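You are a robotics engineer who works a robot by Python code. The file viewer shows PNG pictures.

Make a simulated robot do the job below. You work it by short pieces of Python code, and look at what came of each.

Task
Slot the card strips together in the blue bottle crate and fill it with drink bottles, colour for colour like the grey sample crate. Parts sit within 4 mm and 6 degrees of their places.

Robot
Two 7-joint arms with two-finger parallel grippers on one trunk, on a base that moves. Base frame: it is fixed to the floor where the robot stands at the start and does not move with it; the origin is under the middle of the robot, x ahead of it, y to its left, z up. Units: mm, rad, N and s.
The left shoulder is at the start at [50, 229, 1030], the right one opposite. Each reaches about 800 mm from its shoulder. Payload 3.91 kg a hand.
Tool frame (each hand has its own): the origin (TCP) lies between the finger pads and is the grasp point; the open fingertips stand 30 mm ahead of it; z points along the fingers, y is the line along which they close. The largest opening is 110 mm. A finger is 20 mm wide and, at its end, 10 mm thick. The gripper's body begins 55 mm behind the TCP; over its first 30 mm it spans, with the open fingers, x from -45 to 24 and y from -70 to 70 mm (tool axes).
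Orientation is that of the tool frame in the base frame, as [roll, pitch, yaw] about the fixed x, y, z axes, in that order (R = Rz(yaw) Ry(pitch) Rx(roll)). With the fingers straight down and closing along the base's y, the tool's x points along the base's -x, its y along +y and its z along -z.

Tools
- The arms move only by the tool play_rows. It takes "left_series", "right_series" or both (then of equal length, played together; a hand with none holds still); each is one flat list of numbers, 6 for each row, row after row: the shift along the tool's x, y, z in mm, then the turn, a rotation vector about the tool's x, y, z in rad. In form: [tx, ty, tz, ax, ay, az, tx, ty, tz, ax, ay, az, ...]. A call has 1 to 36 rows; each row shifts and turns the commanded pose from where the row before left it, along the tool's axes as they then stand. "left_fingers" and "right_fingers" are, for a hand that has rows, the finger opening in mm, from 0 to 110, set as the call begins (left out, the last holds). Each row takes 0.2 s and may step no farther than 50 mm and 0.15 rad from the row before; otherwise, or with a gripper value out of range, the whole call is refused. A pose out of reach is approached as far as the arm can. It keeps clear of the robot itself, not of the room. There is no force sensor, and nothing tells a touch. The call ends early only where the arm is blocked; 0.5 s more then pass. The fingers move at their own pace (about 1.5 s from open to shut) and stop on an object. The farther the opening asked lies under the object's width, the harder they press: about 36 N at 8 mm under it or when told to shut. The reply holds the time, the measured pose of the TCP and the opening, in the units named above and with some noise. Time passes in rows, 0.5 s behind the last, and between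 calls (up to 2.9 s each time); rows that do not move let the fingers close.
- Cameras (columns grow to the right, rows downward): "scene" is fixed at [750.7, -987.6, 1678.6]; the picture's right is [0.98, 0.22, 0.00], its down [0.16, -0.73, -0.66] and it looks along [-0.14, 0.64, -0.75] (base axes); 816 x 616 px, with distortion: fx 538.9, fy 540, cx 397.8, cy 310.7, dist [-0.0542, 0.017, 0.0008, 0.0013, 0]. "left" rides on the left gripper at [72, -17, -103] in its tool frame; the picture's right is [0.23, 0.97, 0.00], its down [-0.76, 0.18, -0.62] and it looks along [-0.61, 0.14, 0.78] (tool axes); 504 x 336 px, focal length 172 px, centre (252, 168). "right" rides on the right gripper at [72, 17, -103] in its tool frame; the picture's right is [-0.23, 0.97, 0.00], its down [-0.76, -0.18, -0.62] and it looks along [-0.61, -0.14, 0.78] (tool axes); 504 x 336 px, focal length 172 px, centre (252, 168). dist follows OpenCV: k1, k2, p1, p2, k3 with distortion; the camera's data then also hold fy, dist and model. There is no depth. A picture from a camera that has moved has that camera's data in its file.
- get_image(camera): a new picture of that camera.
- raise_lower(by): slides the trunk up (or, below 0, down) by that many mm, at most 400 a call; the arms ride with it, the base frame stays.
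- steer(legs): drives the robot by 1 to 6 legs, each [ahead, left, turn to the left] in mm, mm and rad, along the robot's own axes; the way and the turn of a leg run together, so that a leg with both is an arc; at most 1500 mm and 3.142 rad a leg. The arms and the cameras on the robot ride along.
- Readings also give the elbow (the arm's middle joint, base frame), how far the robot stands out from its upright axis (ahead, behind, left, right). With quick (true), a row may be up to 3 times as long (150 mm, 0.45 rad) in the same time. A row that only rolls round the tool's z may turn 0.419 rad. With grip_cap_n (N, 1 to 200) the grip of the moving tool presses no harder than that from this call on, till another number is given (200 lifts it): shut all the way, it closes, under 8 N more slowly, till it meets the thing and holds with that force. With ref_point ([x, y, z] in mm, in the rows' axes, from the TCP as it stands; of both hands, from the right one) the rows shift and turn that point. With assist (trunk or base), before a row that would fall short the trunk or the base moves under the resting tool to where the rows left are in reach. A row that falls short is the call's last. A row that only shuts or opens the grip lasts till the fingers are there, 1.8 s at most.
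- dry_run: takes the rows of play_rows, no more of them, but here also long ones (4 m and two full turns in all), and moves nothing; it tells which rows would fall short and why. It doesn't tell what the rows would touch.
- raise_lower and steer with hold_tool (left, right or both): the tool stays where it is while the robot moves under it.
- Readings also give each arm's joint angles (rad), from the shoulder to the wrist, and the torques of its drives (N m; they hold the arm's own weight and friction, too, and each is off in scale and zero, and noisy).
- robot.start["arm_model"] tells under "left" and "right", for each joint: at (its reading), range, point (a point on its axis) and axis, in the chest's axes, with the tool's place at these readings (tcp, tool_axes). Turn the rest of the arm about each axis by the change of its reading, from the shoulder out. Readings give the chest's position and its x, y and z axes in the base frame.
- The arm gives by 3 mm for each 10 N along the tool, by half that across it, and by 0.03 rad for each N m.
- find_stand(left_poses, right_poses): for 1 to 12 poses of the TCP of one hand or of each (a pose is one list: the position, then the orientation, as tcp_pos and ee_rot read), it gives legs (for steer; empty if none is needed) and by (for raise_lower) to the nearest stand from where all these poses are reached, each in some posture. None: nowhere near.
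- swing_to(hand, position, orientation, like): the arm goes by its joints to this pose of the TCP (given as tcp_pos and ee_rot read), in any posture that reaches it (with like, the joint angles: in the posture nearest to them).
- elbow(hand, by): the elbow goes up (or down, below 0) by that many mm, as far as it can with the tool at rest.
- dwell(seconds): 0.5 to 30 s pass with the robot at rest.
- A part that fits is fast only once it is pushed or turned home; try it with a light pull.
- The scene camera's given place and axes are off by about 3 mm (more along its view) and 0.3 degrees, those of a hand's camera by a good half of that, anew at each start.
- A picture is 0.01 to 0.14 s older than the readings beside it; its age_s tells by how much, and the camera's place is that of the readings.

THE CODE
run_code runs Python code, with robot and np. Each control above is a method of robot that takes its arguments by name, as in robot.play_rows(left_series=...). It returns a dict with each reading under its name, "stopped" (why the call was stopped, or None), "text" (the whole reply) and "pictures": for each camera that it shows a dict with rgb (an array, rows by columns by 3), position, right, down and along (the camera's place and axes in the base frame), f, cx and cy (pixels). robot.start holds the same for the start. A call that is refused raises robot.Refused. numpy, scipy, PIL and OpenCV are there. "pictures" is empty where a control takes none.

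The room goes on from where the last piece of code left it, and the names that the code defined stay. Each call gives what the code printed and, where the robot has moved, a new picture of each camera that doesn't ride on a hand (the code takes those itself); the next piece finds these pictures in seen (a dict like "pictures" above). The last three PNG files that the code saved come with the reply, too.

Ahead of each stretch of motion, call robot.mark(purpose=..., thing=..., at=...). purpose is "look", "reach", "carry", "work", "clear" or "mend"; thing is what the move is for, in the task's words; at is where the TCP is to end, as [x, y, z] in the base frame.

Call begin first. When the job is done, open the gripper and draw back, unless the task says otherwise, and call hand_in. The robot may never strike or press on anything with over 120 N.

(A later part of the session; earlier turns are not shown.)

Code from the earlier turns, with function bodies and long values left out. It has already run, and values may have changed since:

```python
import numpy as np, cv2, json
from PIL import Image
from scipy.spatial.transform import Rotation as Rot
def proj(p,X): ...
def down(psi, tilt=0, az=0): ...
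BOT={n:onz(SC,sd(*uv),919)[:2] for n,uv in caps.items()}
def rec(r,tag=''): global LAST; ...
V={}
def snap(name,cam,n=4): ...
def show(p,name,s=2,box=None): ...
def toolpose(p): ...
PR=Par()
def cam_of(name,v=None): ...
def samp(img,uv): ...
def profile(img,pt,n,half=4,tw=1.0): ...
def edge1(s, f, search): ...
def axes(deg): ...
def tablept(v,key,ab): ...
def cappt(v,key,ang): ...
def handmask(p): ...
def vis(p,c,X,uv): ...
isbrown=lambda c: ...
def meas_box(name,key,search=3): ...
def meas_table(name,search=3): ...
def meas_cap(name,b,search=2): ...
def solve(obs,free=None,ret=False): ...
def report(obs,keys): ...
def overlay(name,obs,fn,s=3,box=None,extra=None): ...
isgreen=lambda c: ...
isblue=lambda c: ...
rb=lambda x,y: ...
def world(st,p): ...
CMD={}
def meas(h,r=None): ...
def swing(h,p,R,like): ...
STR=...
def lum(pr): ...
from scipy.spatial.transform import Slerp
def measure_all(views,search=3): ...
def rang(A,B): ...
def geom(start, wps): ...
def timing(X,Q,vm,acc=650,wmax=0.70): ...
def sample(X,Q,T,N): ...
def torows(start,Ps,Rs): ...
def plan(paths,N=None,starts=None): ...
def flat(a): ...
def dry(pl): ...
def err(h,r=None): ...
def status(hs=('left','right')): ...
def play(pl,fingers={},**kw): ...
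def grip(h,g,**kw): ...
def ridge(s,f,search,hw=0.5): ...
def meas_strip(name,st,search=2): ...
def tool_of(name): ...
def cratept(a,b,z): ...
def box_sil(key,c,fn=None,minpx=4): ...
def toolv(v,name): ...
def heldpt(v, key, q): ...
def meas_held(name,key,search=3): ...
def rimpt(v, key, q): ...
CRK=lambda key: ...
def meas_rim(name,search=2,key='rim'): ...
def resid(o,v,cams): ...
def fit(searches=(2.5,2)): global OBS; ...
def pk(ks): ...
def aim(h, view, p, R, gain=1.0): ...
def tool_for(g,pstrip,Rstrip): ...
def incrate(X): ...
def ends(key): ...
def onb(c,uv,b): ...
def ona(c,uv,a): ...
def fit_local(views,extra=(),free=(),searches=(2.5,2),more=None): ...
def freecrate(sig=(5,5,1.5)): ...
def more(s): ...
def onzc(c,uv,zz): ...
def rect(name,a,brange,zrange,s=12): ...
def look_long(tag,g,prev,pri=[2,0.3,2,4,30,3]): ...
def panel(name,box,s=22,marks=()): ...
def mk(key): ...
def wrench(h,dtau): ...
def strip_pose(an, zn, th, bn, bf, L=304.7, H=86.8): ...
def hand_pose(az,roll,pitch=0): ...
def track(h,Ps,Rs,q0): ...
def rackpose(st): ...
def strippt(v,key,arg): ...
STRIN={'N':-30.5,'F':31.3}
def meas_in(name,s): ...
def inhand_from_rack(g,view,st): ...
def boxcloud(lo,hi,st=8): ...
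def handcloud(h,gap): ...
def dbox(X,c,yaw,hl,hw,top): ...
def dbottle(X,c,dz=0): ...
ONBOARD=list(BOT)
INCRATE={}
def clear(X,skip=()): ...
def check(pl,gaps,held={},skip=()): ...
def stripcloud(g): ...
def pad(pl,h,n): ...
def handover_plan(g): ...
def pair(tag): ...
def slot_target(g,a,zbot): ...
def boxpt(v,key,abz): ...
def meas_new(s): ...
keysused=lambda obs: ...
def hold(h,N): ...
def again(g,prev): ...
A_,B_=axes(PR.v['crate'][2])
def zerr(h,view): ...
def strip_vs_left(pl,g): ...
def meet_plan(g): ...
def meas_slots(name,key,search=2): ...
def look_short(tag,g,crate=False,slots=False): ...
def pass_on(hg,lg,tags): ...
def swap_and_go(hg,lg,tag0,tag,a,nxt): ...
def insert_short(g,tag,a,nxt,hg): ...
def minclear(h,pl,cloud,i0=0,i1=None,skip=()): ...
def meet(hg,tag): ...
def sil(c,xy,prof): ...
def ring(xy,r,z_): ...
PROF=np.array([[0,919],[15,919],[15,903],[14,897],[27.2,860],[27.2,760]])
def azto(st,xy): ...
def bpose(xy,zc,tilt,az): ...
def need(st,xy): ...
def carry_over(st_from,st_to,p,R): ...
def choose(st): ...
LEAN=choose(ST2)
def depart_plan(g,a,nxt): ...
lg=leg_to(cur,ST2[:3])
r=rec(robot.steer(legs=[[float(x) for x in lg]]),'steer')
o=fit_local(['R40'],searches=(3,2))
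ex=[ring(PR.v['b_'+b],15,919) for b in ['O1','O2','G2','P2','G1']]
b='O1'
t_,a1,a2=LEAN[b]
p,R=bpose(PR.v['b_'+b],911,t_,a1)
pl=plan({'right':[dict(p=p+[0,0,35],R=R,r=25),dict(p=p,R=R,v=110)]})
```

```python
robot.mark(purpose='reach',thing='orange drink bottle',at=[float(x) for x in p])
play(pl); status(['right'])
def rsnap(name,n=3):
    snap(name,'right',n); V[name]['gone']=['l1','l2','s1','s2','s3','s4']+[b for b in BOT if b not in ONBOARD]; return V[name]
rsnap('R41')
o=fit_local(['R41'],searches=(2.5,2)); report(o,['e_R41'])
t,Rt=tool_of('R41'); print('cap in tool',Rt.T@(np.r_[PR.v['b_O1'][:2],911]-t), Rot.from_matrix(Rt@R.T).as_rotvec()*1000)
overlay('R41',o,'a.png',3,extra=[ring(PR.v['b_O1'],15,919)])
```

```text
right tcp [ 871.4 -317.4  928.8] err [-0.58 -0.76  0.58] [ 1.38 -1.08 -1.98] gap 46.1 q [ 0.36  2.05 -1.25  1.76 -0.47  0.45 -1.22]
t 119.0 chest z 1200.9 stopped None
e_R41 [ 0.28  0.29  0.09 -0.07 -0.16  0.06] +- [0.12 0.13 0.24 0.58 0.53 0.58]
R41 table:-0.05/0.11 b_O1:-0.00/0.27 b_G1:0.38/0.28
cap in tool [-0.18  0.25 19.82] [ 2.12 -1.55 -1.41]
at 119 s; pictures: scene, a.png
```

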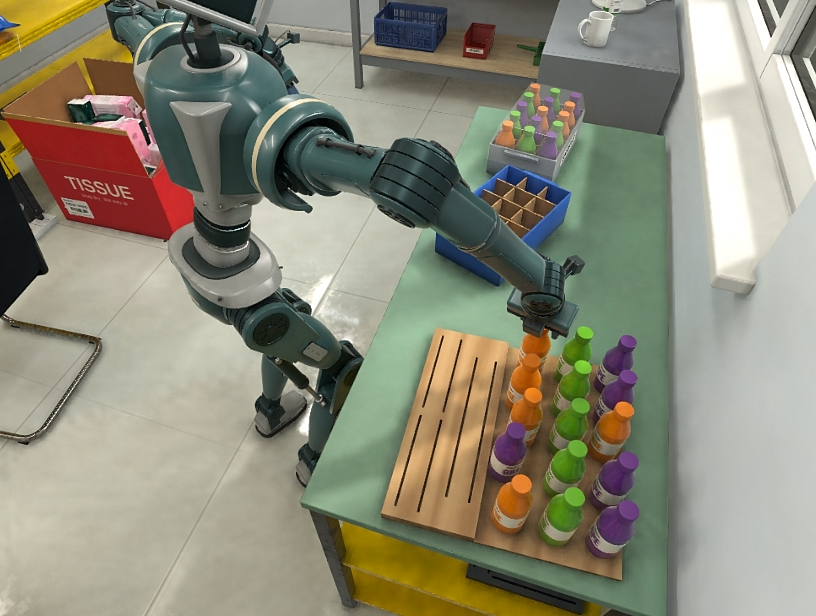

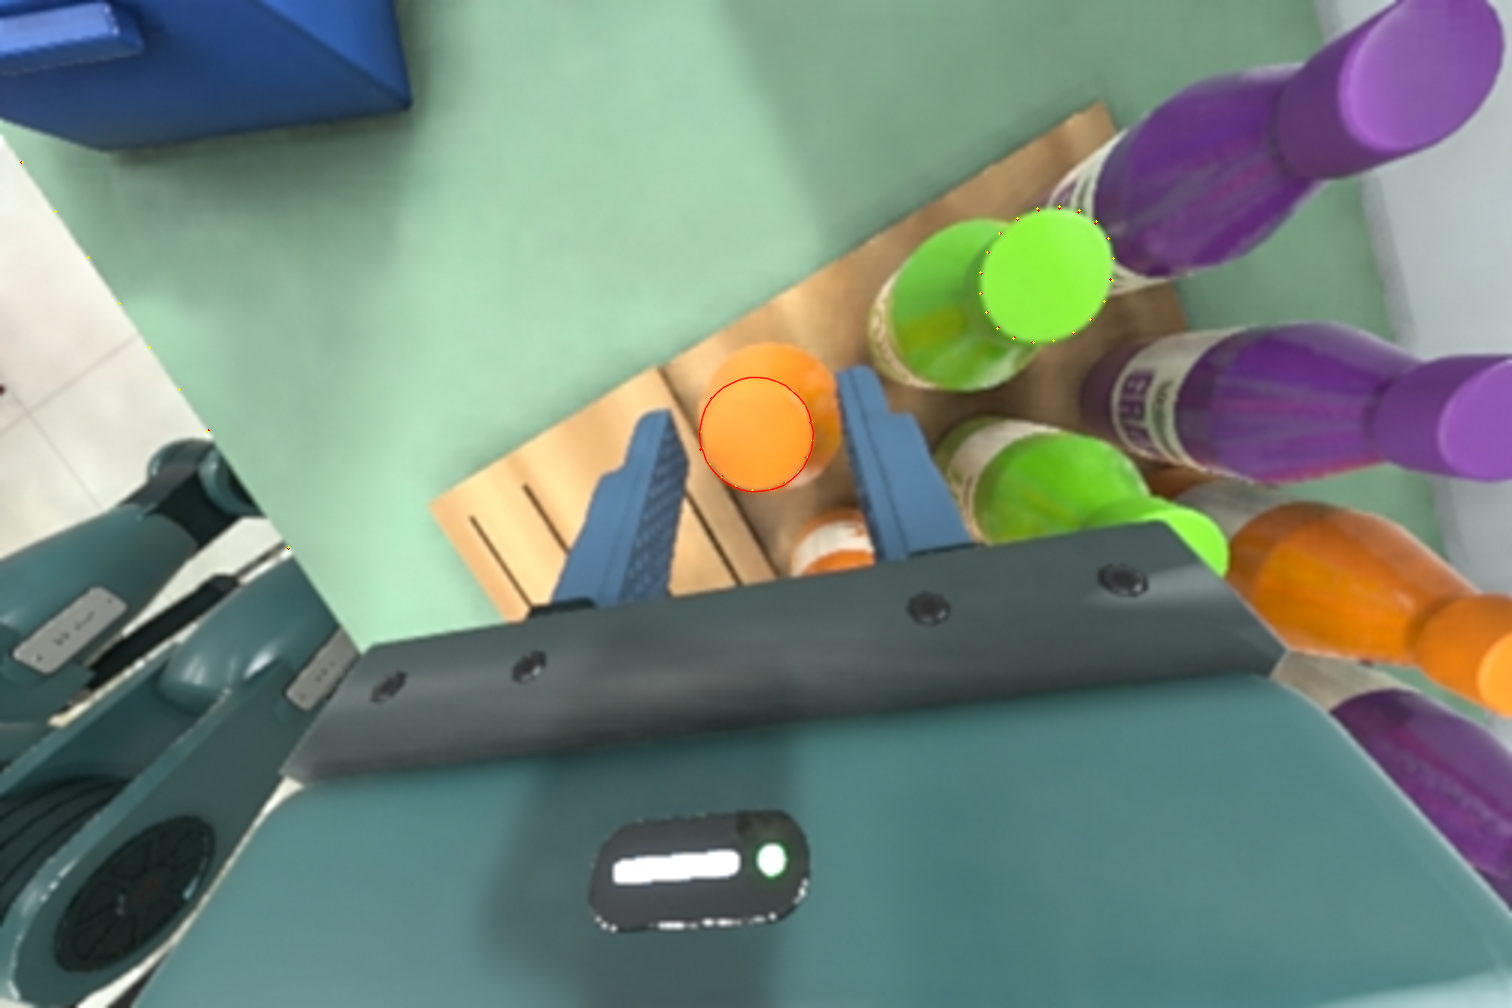

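```python
grip('right',18); status(['right']); print(LAST['right_joint torques'])
rsnap('R42')
o=fit_local(['R42'],searches=(2.5,2)); report(o,['e_R42'])
overlay('R42',o,'a.png',8,(190,80,330,200),extra=[ring(PR.v['b_O1'],15,919)]+[ring(PR.v['b_O1'],27,z_) for z_ in (850,)])
print(PROF)
```

```text
right tcp [ 871.5 -317.4  928.8] err [-0.48 -0.76  0.58] [ 1.38 -1.08 -1.98] gap 28.4 q [ 0.36  2.05 -1.25  1.76 -0.47  0.45 -1.22]
t 119.7 chest z 1200.9 stopped None
[2.33, 15.22, 3.24, -1.73, 0.35, -0.23, -0.1]
e_R42 [ 0.21  0.36  0.13 -0.07 -0.19  0.01] +- [0.18 0.16 0.26 0.58 0.55 0.59]
R42 table:-0.07/0.12 b_G1:0.36/0.22
[[  0.  919. ]
 [ 15.  919. ]
 [ 15.  903. ]
 [ 14.  897. ]
 [ 27.2 860. ]
 [ 27.2 760. ]]
at 120 s; pictures: scene, a.png
```

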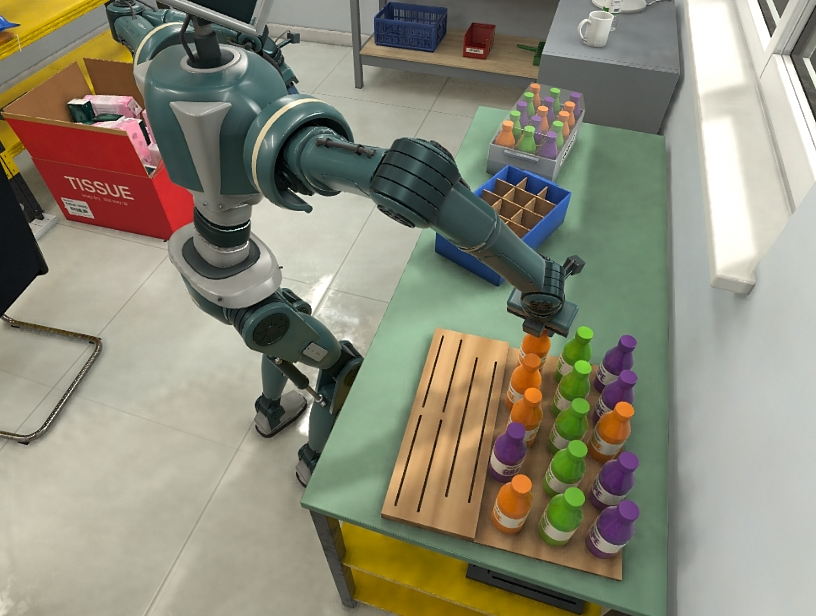

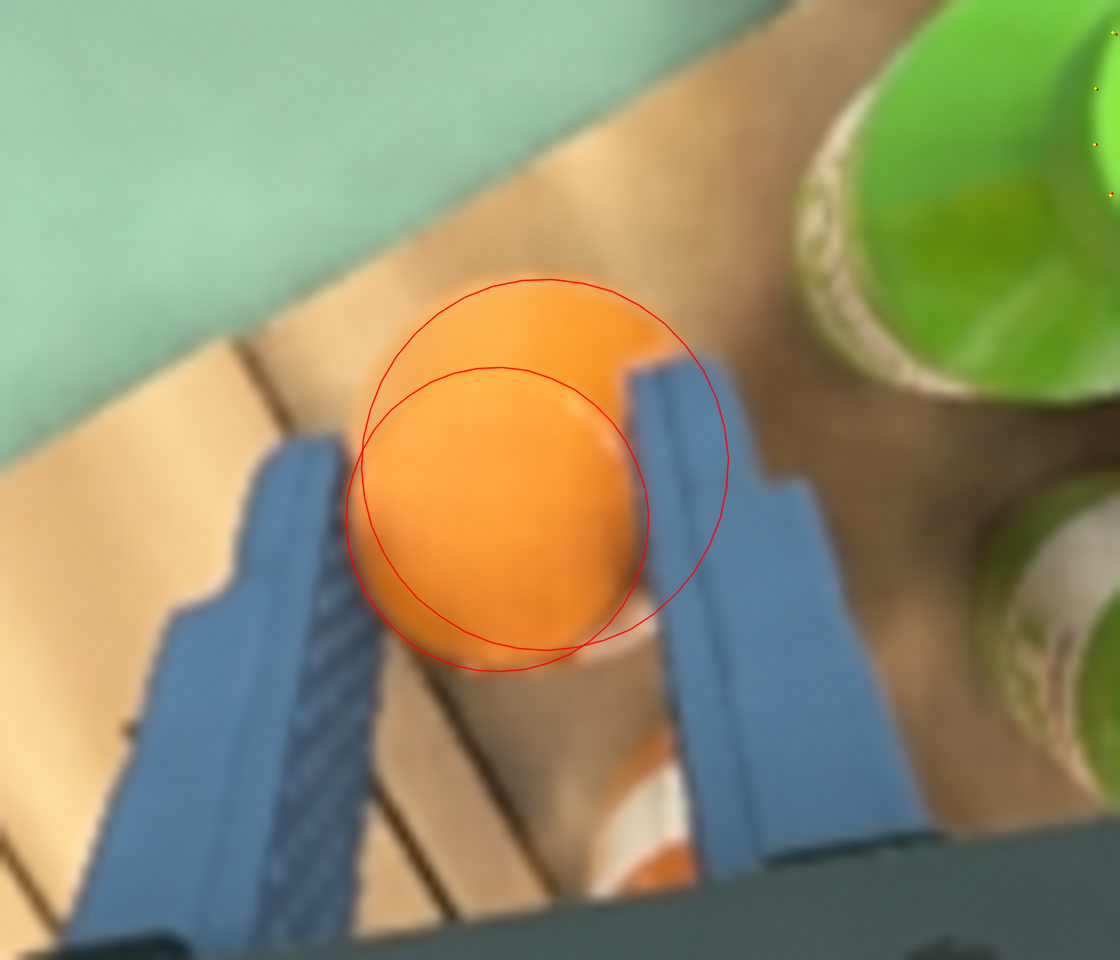

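```python
GZ=854.7
# grid: [a of 4 short strips, b of 2 long strips, slope of short (da/db), slope of long (db/da)]
PR.add('grid',np.array([-94.5,-32.5,29.5,91.5,-30.5,31.3,0,0]),[3]*6+[0.01,0.006])
def gridpt(v,key,q):
    q=np.atleast_2d(q); g=v[key]; c=v['crate']; A,B=axes(c[2]); k=q[:,0].astype(int); t=q[:,1]
    a=np.where(k<4,g[k]+g[6]*t,t); b=np.where(k<4,t,g[k]+g[7]*t)
    return np.array([c[0],c[1],GZ])+a[:,None]*A+b[:,None]*B
def occluded(c,X,occ):
    # occ: list of (xy,dz) standing bottles
    o=c['position']; ts=np.linspace(0.0,1,60)[:,None]; top=X+(o-X)*min(1,260/(o[2]-X[2]))
    P=X+(top-X)*ts
    return any(dbottle(P[P[:,2]>769+dz],xy,dz).min()<2.5 for xy,dz in occ if (P[:,2]>769+dz).any())
def meas_grid(name,search=2,occ=()):
    p=V[name]; c=cam_of(name); obs=[]
    for k in range(6):
        ts=[m+d for m in ((-62,0,62) if k<4 else (-124,-62,0,62,124)) for d in (-17,-6,6,17)]
        A=[];U=[];N=[]
        for t in ts:
            X=gridpt(PR.v,'grid',[[k,t],[k,t+1]]); uv,uv2=proj(c,X)
            if not vis(p,c,X[0],uv) or occluded(c,X[0],occ): continue
            d=uv2-uv; n=np.array([d[1],-d[0]])/np.linalg.norm(d); bb=A_ if k<4 else B_
            ppm=(proj(c,X[0]+bb)[0]-uv)@n
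            if ppm<0: n=-n; ppm=-ppm
            s,pr=profile(p['rgb'],uv,n,search+6); e,w=ridge(s,pr[:,0],search,max(.5,1.5*ppm))
            if e is None or not isbrown(samp(p['rgb'],(uv+n*e)[None])[0]): continue
            if w>3*ppm+2.2: continue
            A.append([k,t]);U.append(uv+n*e);N.append(n)
        if len(A)>=3: obs.append(dict(view=name,fn=gridpt,key='grid',arg=np.array(A,float),uv=np.array(U),n=np.array(N),sig=0.15*np.sqrt(len(A))))
    return obs
print([k for k in V if k.endswith('33') or k.endswith('32c')])
c0=PR.v['crate'].copy()
for s_ in (2.5,2):
    o=meas_grid('S33',s_); solve(o,['grid'])
report(o,['grid']); overlay('S33',o,'a.png',9,(430,160,580,290))
o2=meas_rim('S33')+meas_box('S33','crate',2); report(o2,['crate'])
```

```text
['R32c', 'L32c', 'S32c', 'R33', 'L33', 'S33']
grid [-96.23 -34.42  28.82  90.6  -29.92  31.77   0.     0.  ] +- [0.52 0.54 0.59 0.61 0.44 0.42 0.01 0.  ]
S33 grid:0.02/0.09 grid:0.02/0.07 grid:0.01/0.16 grid:0.02/0.11 grid:-0.01/0.09 grid:-0.01/0.08
crate [781.79 104.68  61.66 315.43 191.79  98.74] +- None
S33 rim:-0.44/0.09 rim:-0.17/0.22 rim:0.01/0.56 rim:0.00/0.24 crate:0.20/0.08 crate:-0.19/0.09 crate:0.19/0.04 crate:-0.06/0.05 crate:0.03/0.16 crate:0.10/0.14
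at 120 s; pictures: a.png
```

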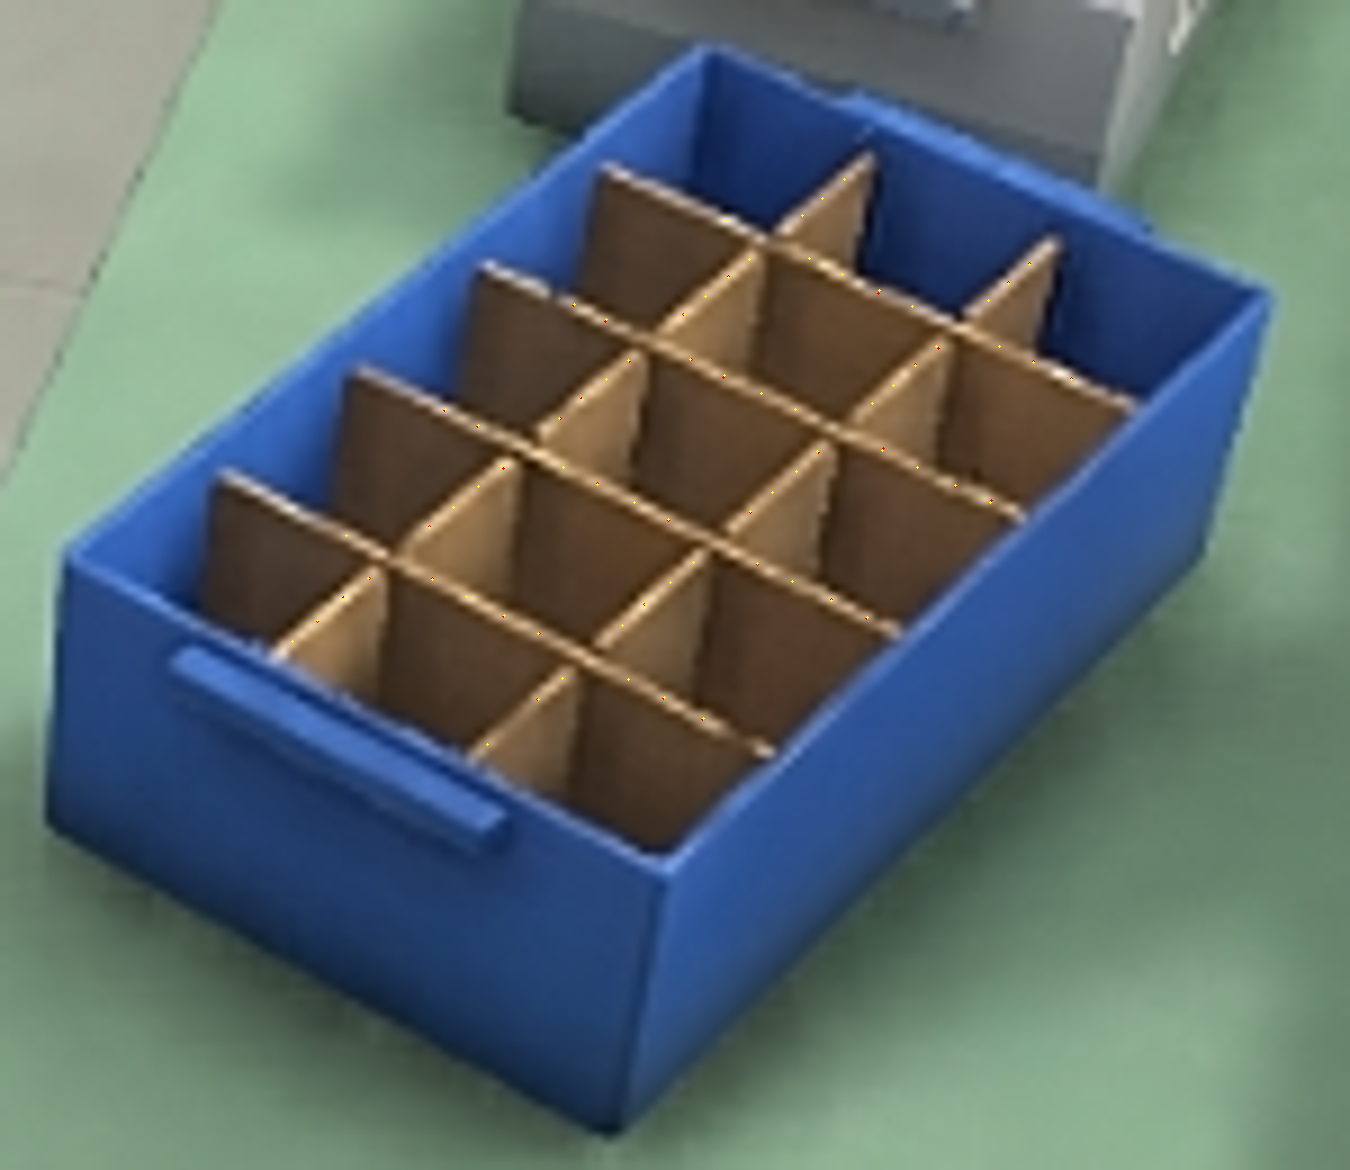

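```python
def bottlecloud():
    P=[]
    for r_,z_ in [(0.1,769),(14,769),(24,769),(27,772),(27,790),(27,810),(27,830),(27,858),(21,878),(15,903),(15,919)]:
        P.append(ring((0,0),r_,z_)[::2])
    return np.vstack(P)-[0,0,911]
BC=bottlecloud()
INH={}
def setheld(b,view):
    # bottle pose in the tool frame from the tool pose at the grasp; pads centre it in y and square it to their faces
    t,Rt=tool_of(view); c=Rt.T@(np.r_[PR.v['b_'+b][:2],911]-t); off=c[1]; c[1]=0
    u=Rt.T@np.array([0,0,1.]); u[1]=0; u/=np.linalg.norm(u)
    INH.update(b=b,c=c,u=u); return c,off,u
def heldcloud():
    u=INH['u']; y=np.array([0,1.,0]); x=np.cross(y,u); return INH['c']+BC@np.array([x,y,u])
def heldpose(xy,zb,az):
    # tool pose that puts the held bottle upright with its bottom at zb, tool leaning toward az
    u=INH['u']; R0=down(az,0,0); tilt=np.degrees(np.arctan2(-u[0],-u[2]))
    R=down(az,abs(tilt),az)
    assert np.linalg.norm(R@u-[0,0,1])<0.02,(R@u,tilt)
    w=R@u; R=Rot.from_rotvec(np.cross(w,[0,0,1.])).as_matrix()@R
    return np.r_[xy[:2],zb+142]-R@INH['c'],R
def heldnow(t,R):
    c=t+R@INH['c']; u=R@INH['u']; return c,c-142*u
def cellc(a,b):
    g=PR.v['grid']; c=PR.v['crate']; w=PR.v['wall'][0]
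    ea=np.r_[-c[3]/2+w-1.5,g[:4]+g[6]*b,c[3]/2-w+1.5]; eb=np.r_[-c[4]/2+w-1.5,g[4:6]+g[7]*a,c[4]/2-w+1.5]
    i=int(round(a/62))+2; j=int(round(b/62))+1
    return (ea[i]+ea[i+1])/2,(eb[j]+eb[j+1])/2,(ea[i+1]-ea[i]-3-54)/2,(eb[j+1]-eb[j]-3-54)/2
def target(a,b):
    ca,cb,_,_=cellc(a,b); return (0.6*ca+0.4*a),(0.6*cb+0.4*b)
def dense(h,wps,start=None,step=6):
    X,Q,vm=geom(start or CMD[h],wps); T=timing(X,Q,vm); s=np.r_[0,np.cumsum(np.linalg.norm(np.diff(X,axis=0),axis=1))]
    idx=np.unique(np.searchsorted(s,np.r_[np.arange(0,s[-1],step),s[-1]-1e-6])); return X[idx],Q[idx].as_matrix(),T[-1]
def rowsdense(pl,h,start=None,n=4):
    Ps,Rs=pl[h]; p0,R0=start or CMD[h]; Ps=np.vstack([p0,Ps]); Q=Rot.from_matrix(np.concatenate([R0[None],Rs])); k=np.arange(len(Ps)); t=np.linspace(0,k[-1],n*k[-1]+1)
    return np.stack([np.interp(t,k,Ps[:,i]) for i in range(3)],1),Slerp(k,Q)(t).as_matrix()
def cprof(Ps,Rs,cloud,skip=()):
    out=[]
    for p_,R_ in zip(Ps,Rs):
        X=cloud@R_.T+p_; c=PR.v['crate']; D={'sample':dbox(X,(846,503),75,168,98,932).min(),'crate':dbox(X,c[:2],c[2],158,96,862.5).min(),'rack':dbox(X,PR.v['rack'][:2],87,210,80,784).min()}
        for k,cc in [(k,PR.v['b_'+k]) for k in ONBOARD]+list(INCRATE.items()):
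            if k not in skip and np.hypot(X[:,0]-cc[0],X[:,1]-cc[1]).min()<70: D[k]=dbottle(X,cc).min()
        k=min(D,key=D.get); out.append((k,float(D[k])))
    return out
def plan_carry(b,pH,RH,need=13):
    p0,R0=CMD['right']; hc=heldcloud(); hand=handcloud('right',29)[::3]; cand=[]
    d=pH-p0; d[2]=0; L=np.linalg.norm(d); d/=L
    for z1 in (120,135,170,185):
      for z2 in (25,45,72,85):
        for r1 in (200,110,60,30):
          for r2 in (110,60,30):
            w=[dict(p=p0+[0,0,8],R=R0,v=90),dict(p=p0+[0,0,z1],r=r1),dict(p=pH+[0,0,z2],r=r2),dict(p=pH+[0,0,3],R=RH),dict(p=pH,R=RH,v=60)]
            X,Q,vm=geom(CMD['right'],w); cand.append((timing(X,Q,vm)[-1]-0.0005*(r1+r2),(z1,z2,r1,r2),w))
    cand.sort(key=lambda c:c[0])
    for T,par,w in cand:
        pl=plan({'right':w}); Ps,Rs=rowsdense(pl,'right',n=3)
        c=cprof(Ps,Rs,hc,skip=(b,)); v=np.array([x[1] for x in c])
        ds=np.linalg.norm((Ps-p0)[:,:2],axis=1); de=np.linalg.norm((Ps-pH)[:,:2],axis=1)
        req=np.minimum(need,np.minimum(v[0]-0.7+0.25*ds,v[-1]-0.7+0.22*de))
        if (v>=req).all():
            hcl=cprof(Ps[::2],Rs[::2],hand,skip=(b,)); mid=(ds>40)&(de>40)
            print('carry',par,'rows',len(pl['right'][0]),'bottle clear',min([c[i] for i in np.where(mid)[0]],key=lambda x:x[1]),'ends',c[0],c[-1],'hand',min(hcl,key=lambda x:x[1]))
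            return pl
    raise RuntimeError('no carry')
print(setheld('O1','R41'))
a,b_=124,-62; print(cellc(a,b_),target(a,b_))
pH,RH=heldpose(cratept(*target(a,b_),0),869,LEAN['O1'][2]); print(pH)
import time; t0=time.time(); pl=plan_carry('O1',pH,RH); print(time.time()-t0)
print(pl['right'][0]); print(dry(pl))
```

```text
(array([-0.18,  0.  , 19.82]), np.float64(0.24693304506163546), array([ 0.42,  0.  , -0.91]))
(np.float64(122.99113252780616), np.float64(-61.78285602970958), np.float64(4.109899997726885), np.float64(3.498602567415972)) (np.float64(123.39467951668368), np.float64(-61.86971361782575))
[ 781.79  235.5  1029.02]
carry (120, 25, 200, 110) rows 16 bottle clear ('crate', 28.39463151642724) ends ('rack', 21.34602541269301) ('crate', 6.500000000000114) hand ('G1', 36.98530728557402)
1.6522495746612549
[[ 871.97 -316.56  940.67]
 [ 870.89 -309.94  973.75]
 [ 866.59 -283.63 1009.43]
 [ 860.28 -245.   1031.27]
 [ 853.29 -202.17 1043.05]
 [ 846.09 -158.1  1048.68]
 [ 838.84 -113.7  1050.35]
 [ 831.58  -69.27 1050.82]
 [ 824.32  -24.83 1051.28]
 [ 817.06   19.6  1051.75]
 [ 809.8    64.03 1052.22]
 [ 802.54  108.47 1052.68]
 [ 795.29  152.9  1052.79]
 [ 788.04  197.23 1049.98]
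 [ 782.56  230.79 1040.18]
 [ 781.79  235.5  1029.02]]
every row is in reach
at 120 s; pictures: scene
```

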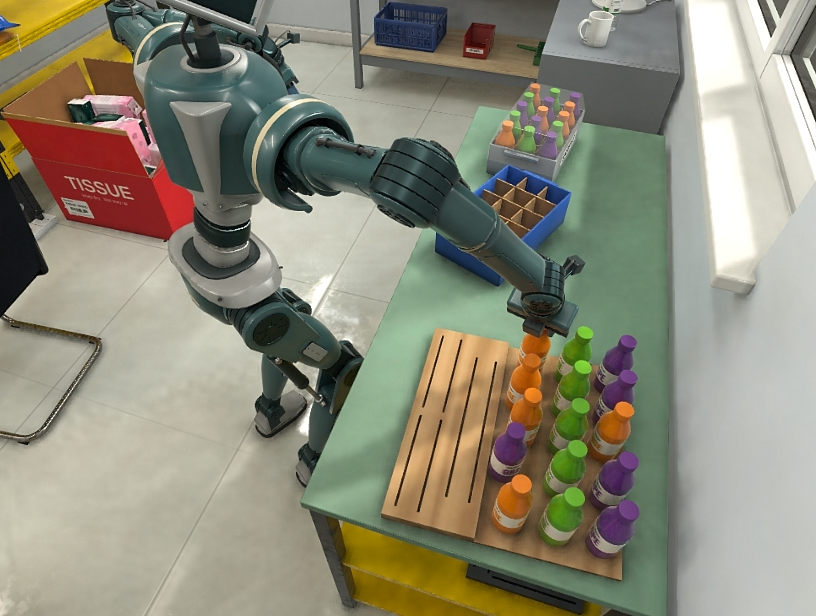

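```python
robot.mark(purpose='carry',thing='orange drink bottle',at=[float(x) for x in pH-[0,0,100]])
ONBOARD.remove('O1')
play(pl); status(['right']); print(LAST['right_joint torques'])
rsnap('R43',4); snap('S43','scene')
show(V['R43'],'a.png',3); show(V['S43'],'b.png',6,(420,60,620,290))
```

```text
right tcp [ 779.8  235.6 1028.4] err [-1.99  0.1  -0.62] [-3.27 -3.96  0.43] gap 28.4 q [ 1.3   0.42 -1.01  1.1  -2.2   1.44  0.44]
t 124.6 chest z 1201.3 stopped None
[14.59, 1.84, 4.92, 1.95, -0.23, -0.74, -0.12]
at 125 s; pictures: scene, a.png, b.png
```

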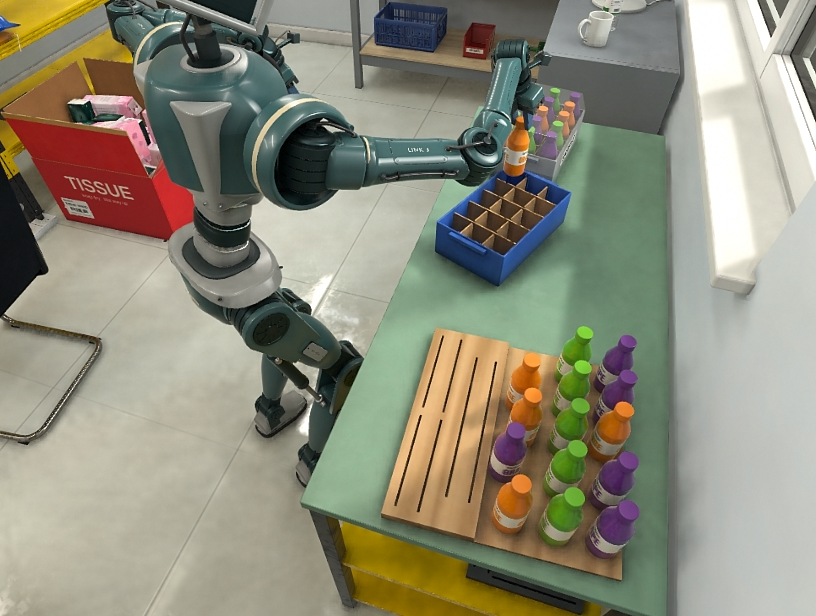

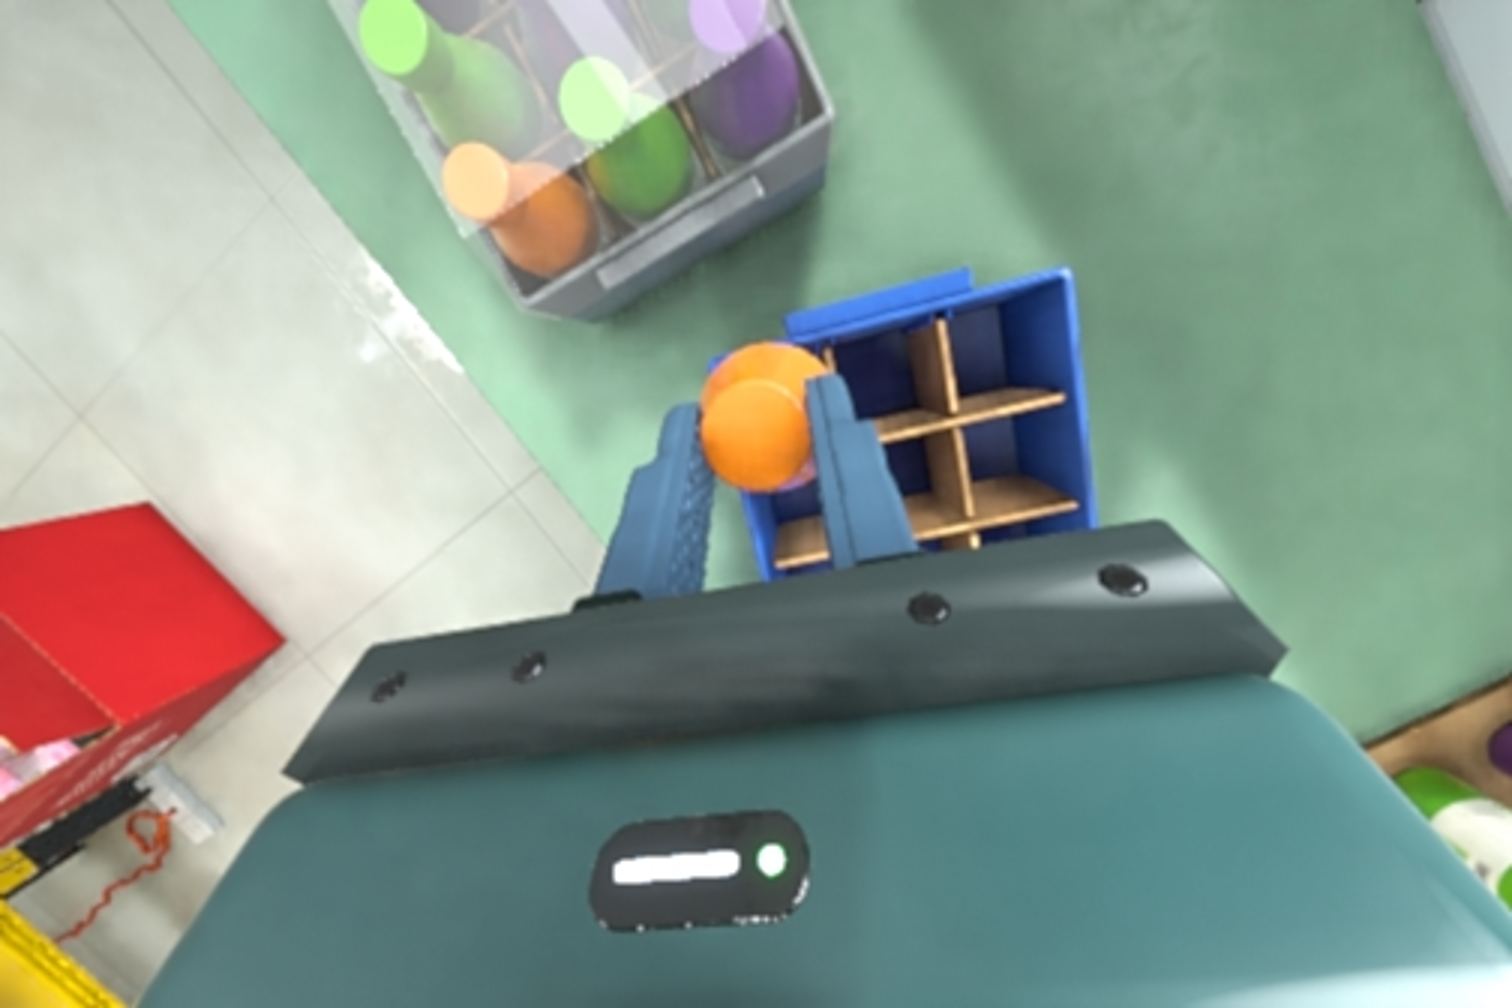

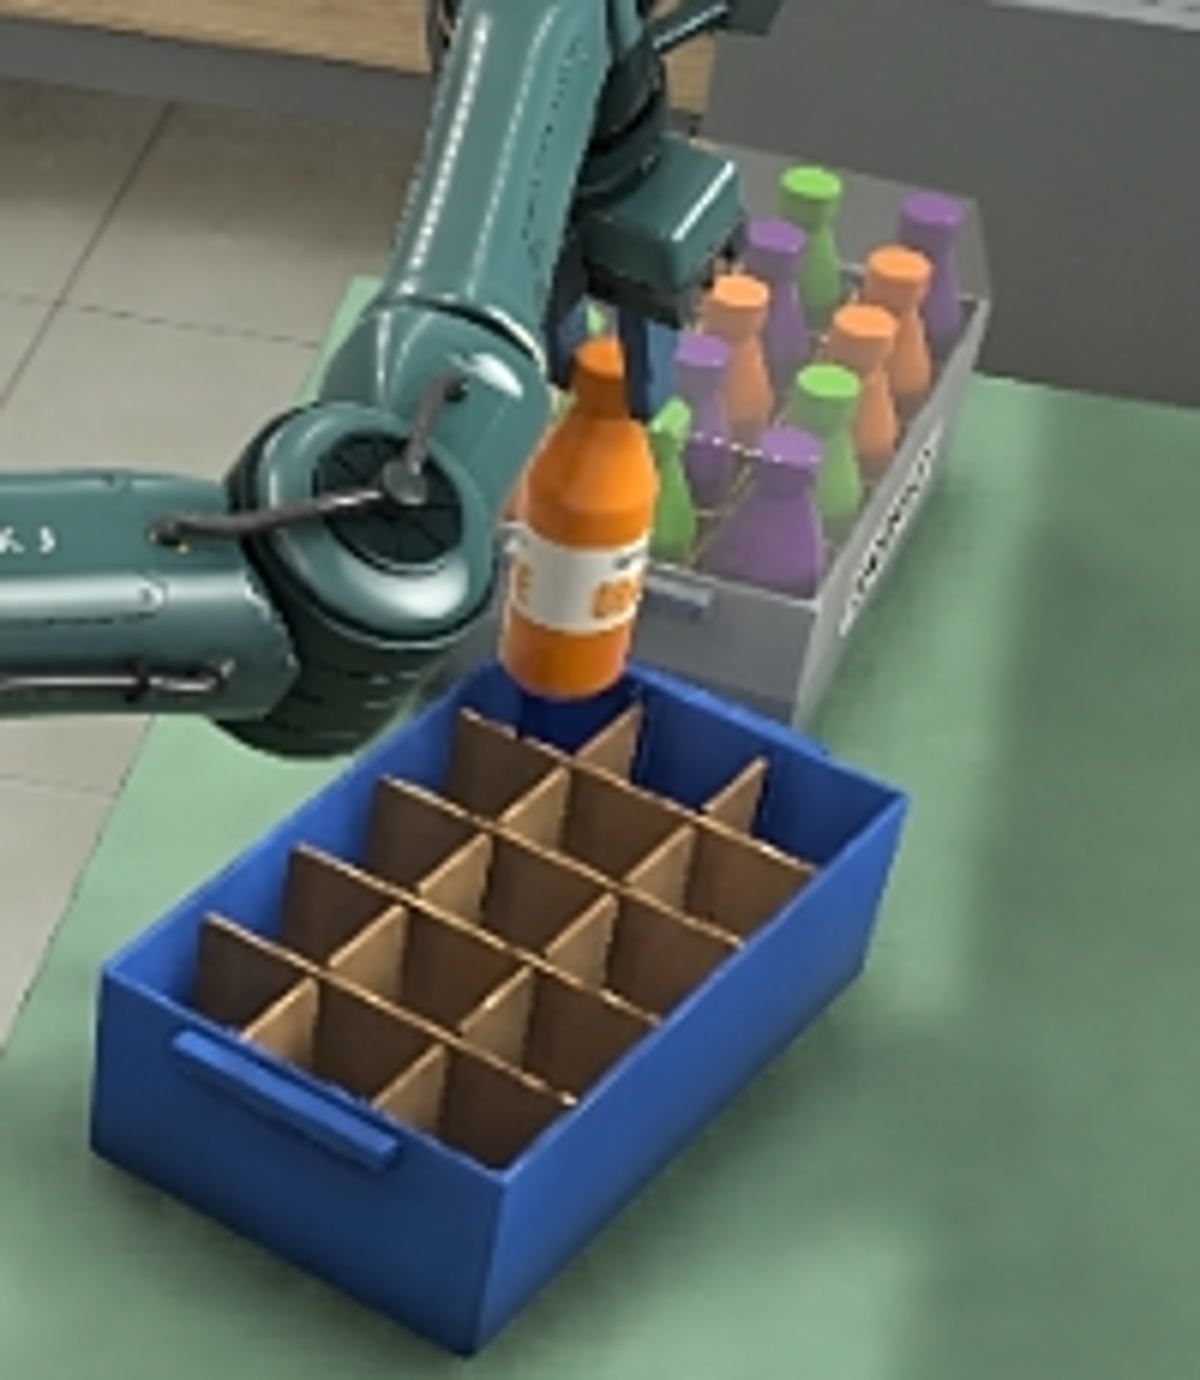

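```python
def occ_now(view):
    t,Rt=toolpose(V[view]); c,bt=heldnow(t,Rt); return [(c[:2],c[2]-911)]+[(xy,0) for xy in INCRATE.values()]
V['S43']['gone']=V['R43']['gone']; V['S33']['gone']=['l1','l2','s1','s2','s3','s4']
occ=occ_now('R43')
freecrate((2,2,0.6))
o=fit_local(['R43'],free=['crate','grid'],searches=(2.5,2,2),more=lambda s:meas_grid('R43',s,occ)+meas_grid('S43',s,occ)+meas_rim('S43',s)+meas_box('S43','crate',s))
report(o,['e_R43','crate','grid'])
t,Rt=tool_of('R43'); c,bt=heldnow(t,Rt); print('cap',incrate(c),'bottom',incrate(bt),'cell',cellc(124,-62))
def heldlines(cam,t,Rt):
    c,bt=heldnow(t,Rt); u=(c-bt)/142; out=[]
    for r_,h_ in [(27,3),(27,88),(15,150)]:
        q=bt+u*h_; out.append(ring(q[:2],r_,q[2]))
    return out
overlay('R43',o,'a.png',7,(215,70,385,215),extra=heldlines(0,t,Rt))
overlay('S43',o,'b.png',10,(480,105,580,230),extra=heldlines(0,t,Rt))
```

```text
e_R43 [ 1.36 -0.66 -0.15 -0.25 -0.49  0.24] +- [0.24 0.32 0.26 0.58 0.57 0.56]
crate [781.47 104.56  61.98 315.43 191.79  98.74] +- [0.18 0.31 0.09 0.   0.   0.  ]
grid [-95.93 -34.15  29.09  90.73 -29.62  31.45  -0.     0.  ] +- [0.6  0.62 0.66 0.52 0.49 0.3  0.01 0.  ]
R43 crate:-0.19/0.11 crate:-0.03/0.18 table:0.07/0.18 rim:0.22/0.60 grid:0.02/0.03 grid:0.09/0.05
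S43 grid:0.02/0.10 grid:0.02/0.08 grid:0.00/0.14 grid:-0.04/0.10 grid:-0.01/0.19 grid:-0.22/0.17 rim:-0.27/0.19 rim:0.07/0.13 rim:0.34/0.50 rim:-0.10/0.14 crate:0.18/0.11 crate:-0.08/0.08 crate:-0.18/0.07 crate:0.13/0.10 crate:0.04/0.11
cap [[ 122.94  -60.51 1010.57]] bottom [[122.86 -59.64 868.57]] cell (np.float64(123.16442159441502), np.float64(-61.56469606867715), np.float64(3.9366114462411517), np.float64(3.716764275558191))
at 125 s; pictures: a.png, b.png
```

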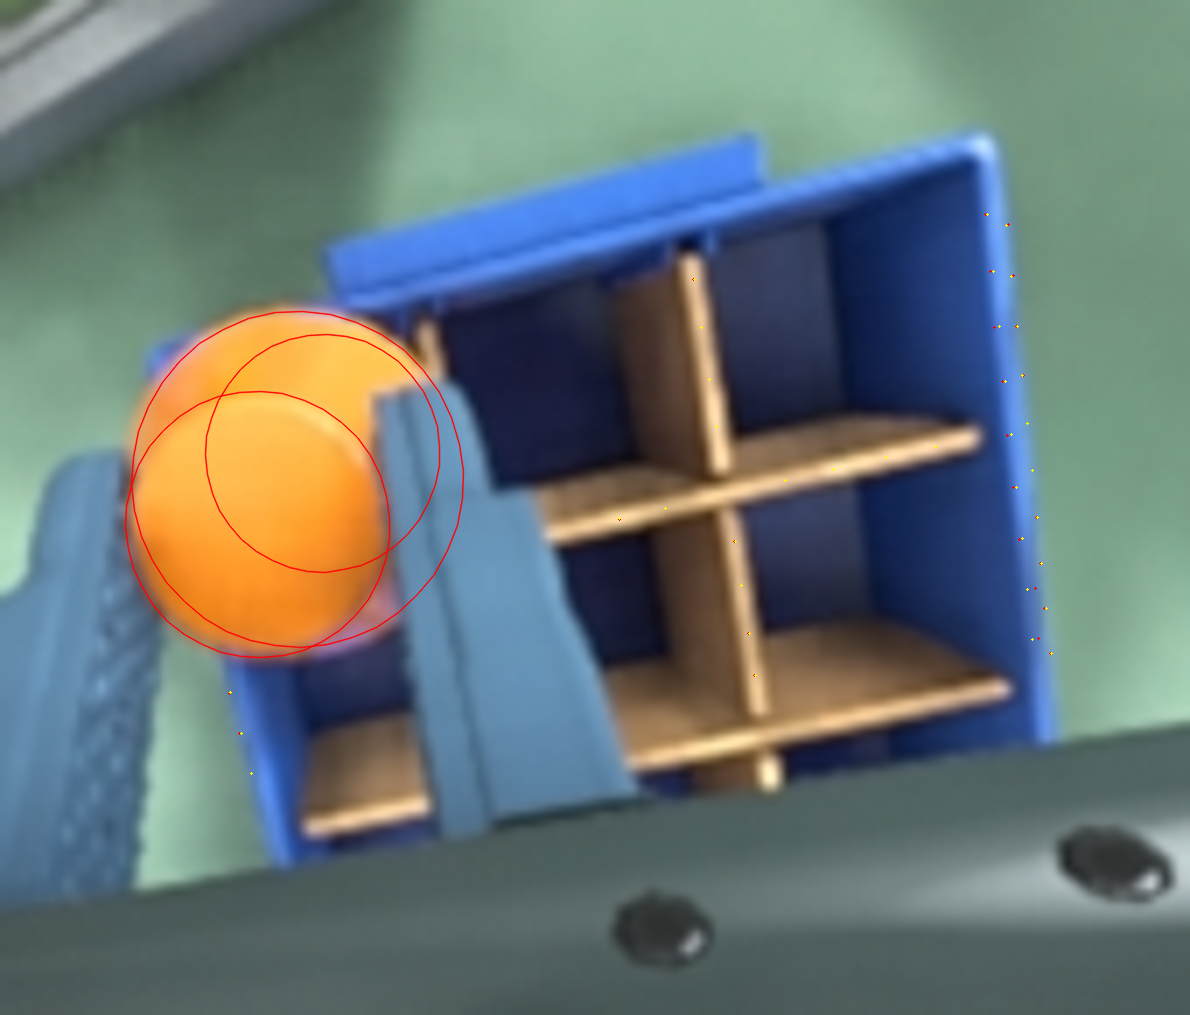

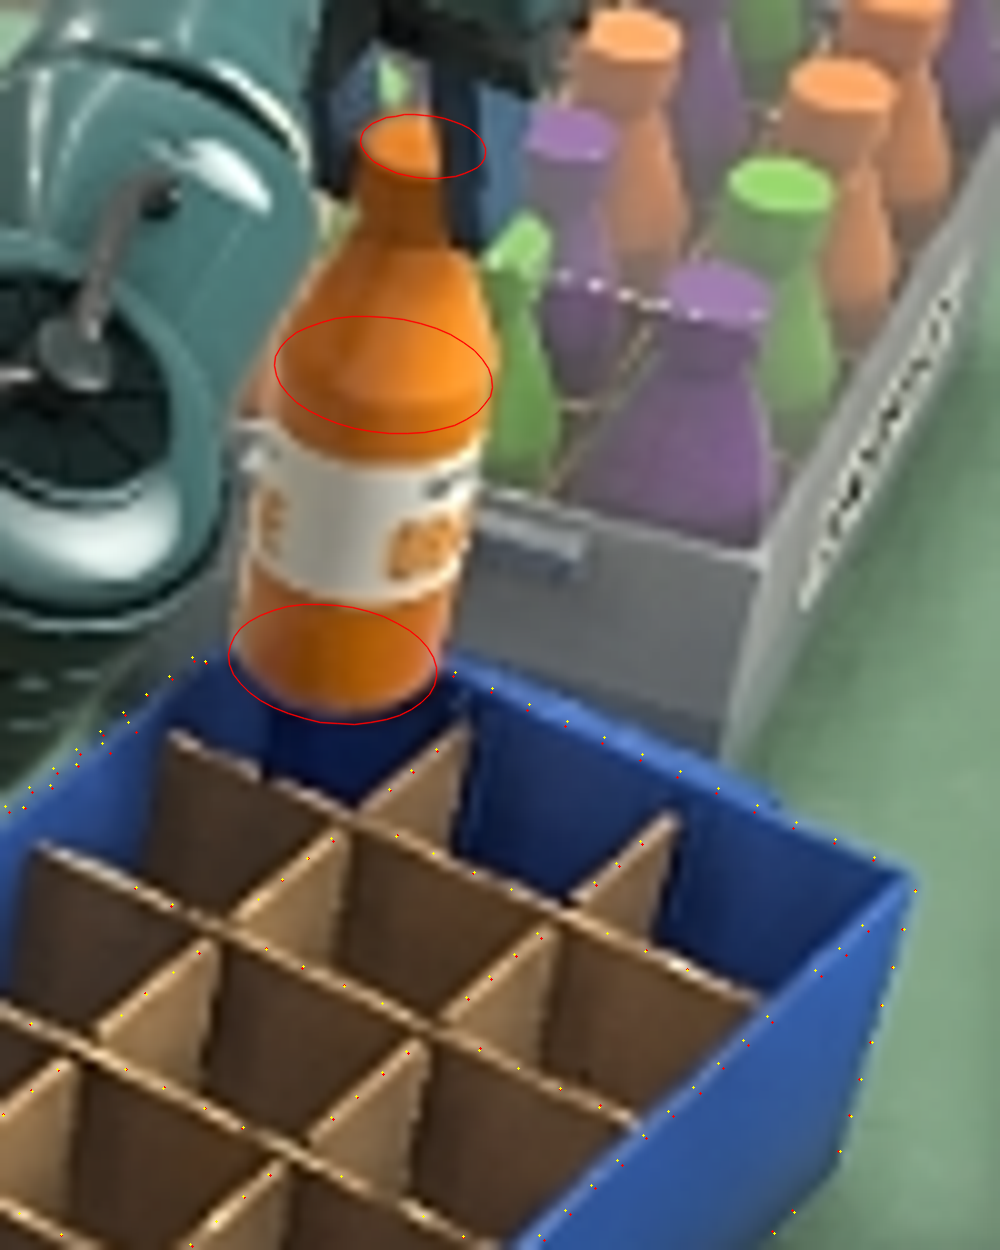

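```python
ex=[]
for b in ['O2','G1','P1','O5','G5','P5','P4']:
    ex+= [ring(PR.v['b_'+b],27,772),ring(PR.v['b_'+b],27,857),ring(PR.v['b_'+b],15,919)]
overlay('S43',[],'a.png',8,(480,470,650,570),extra=ex)
overlay('S43',[],'b.png',8,(495,315,650,425),extra=ex)
im=np.hstack([np.array(Image.fromarray(V[n]['rgb'][105:175,222:285]).resize((630,700),Image.BICUBIC)) for n in ('R42','R43')]); Image.fromarray(im).save('c.png')
```

```text
at 125 s; pictures: a.png, b.png, c.png
```

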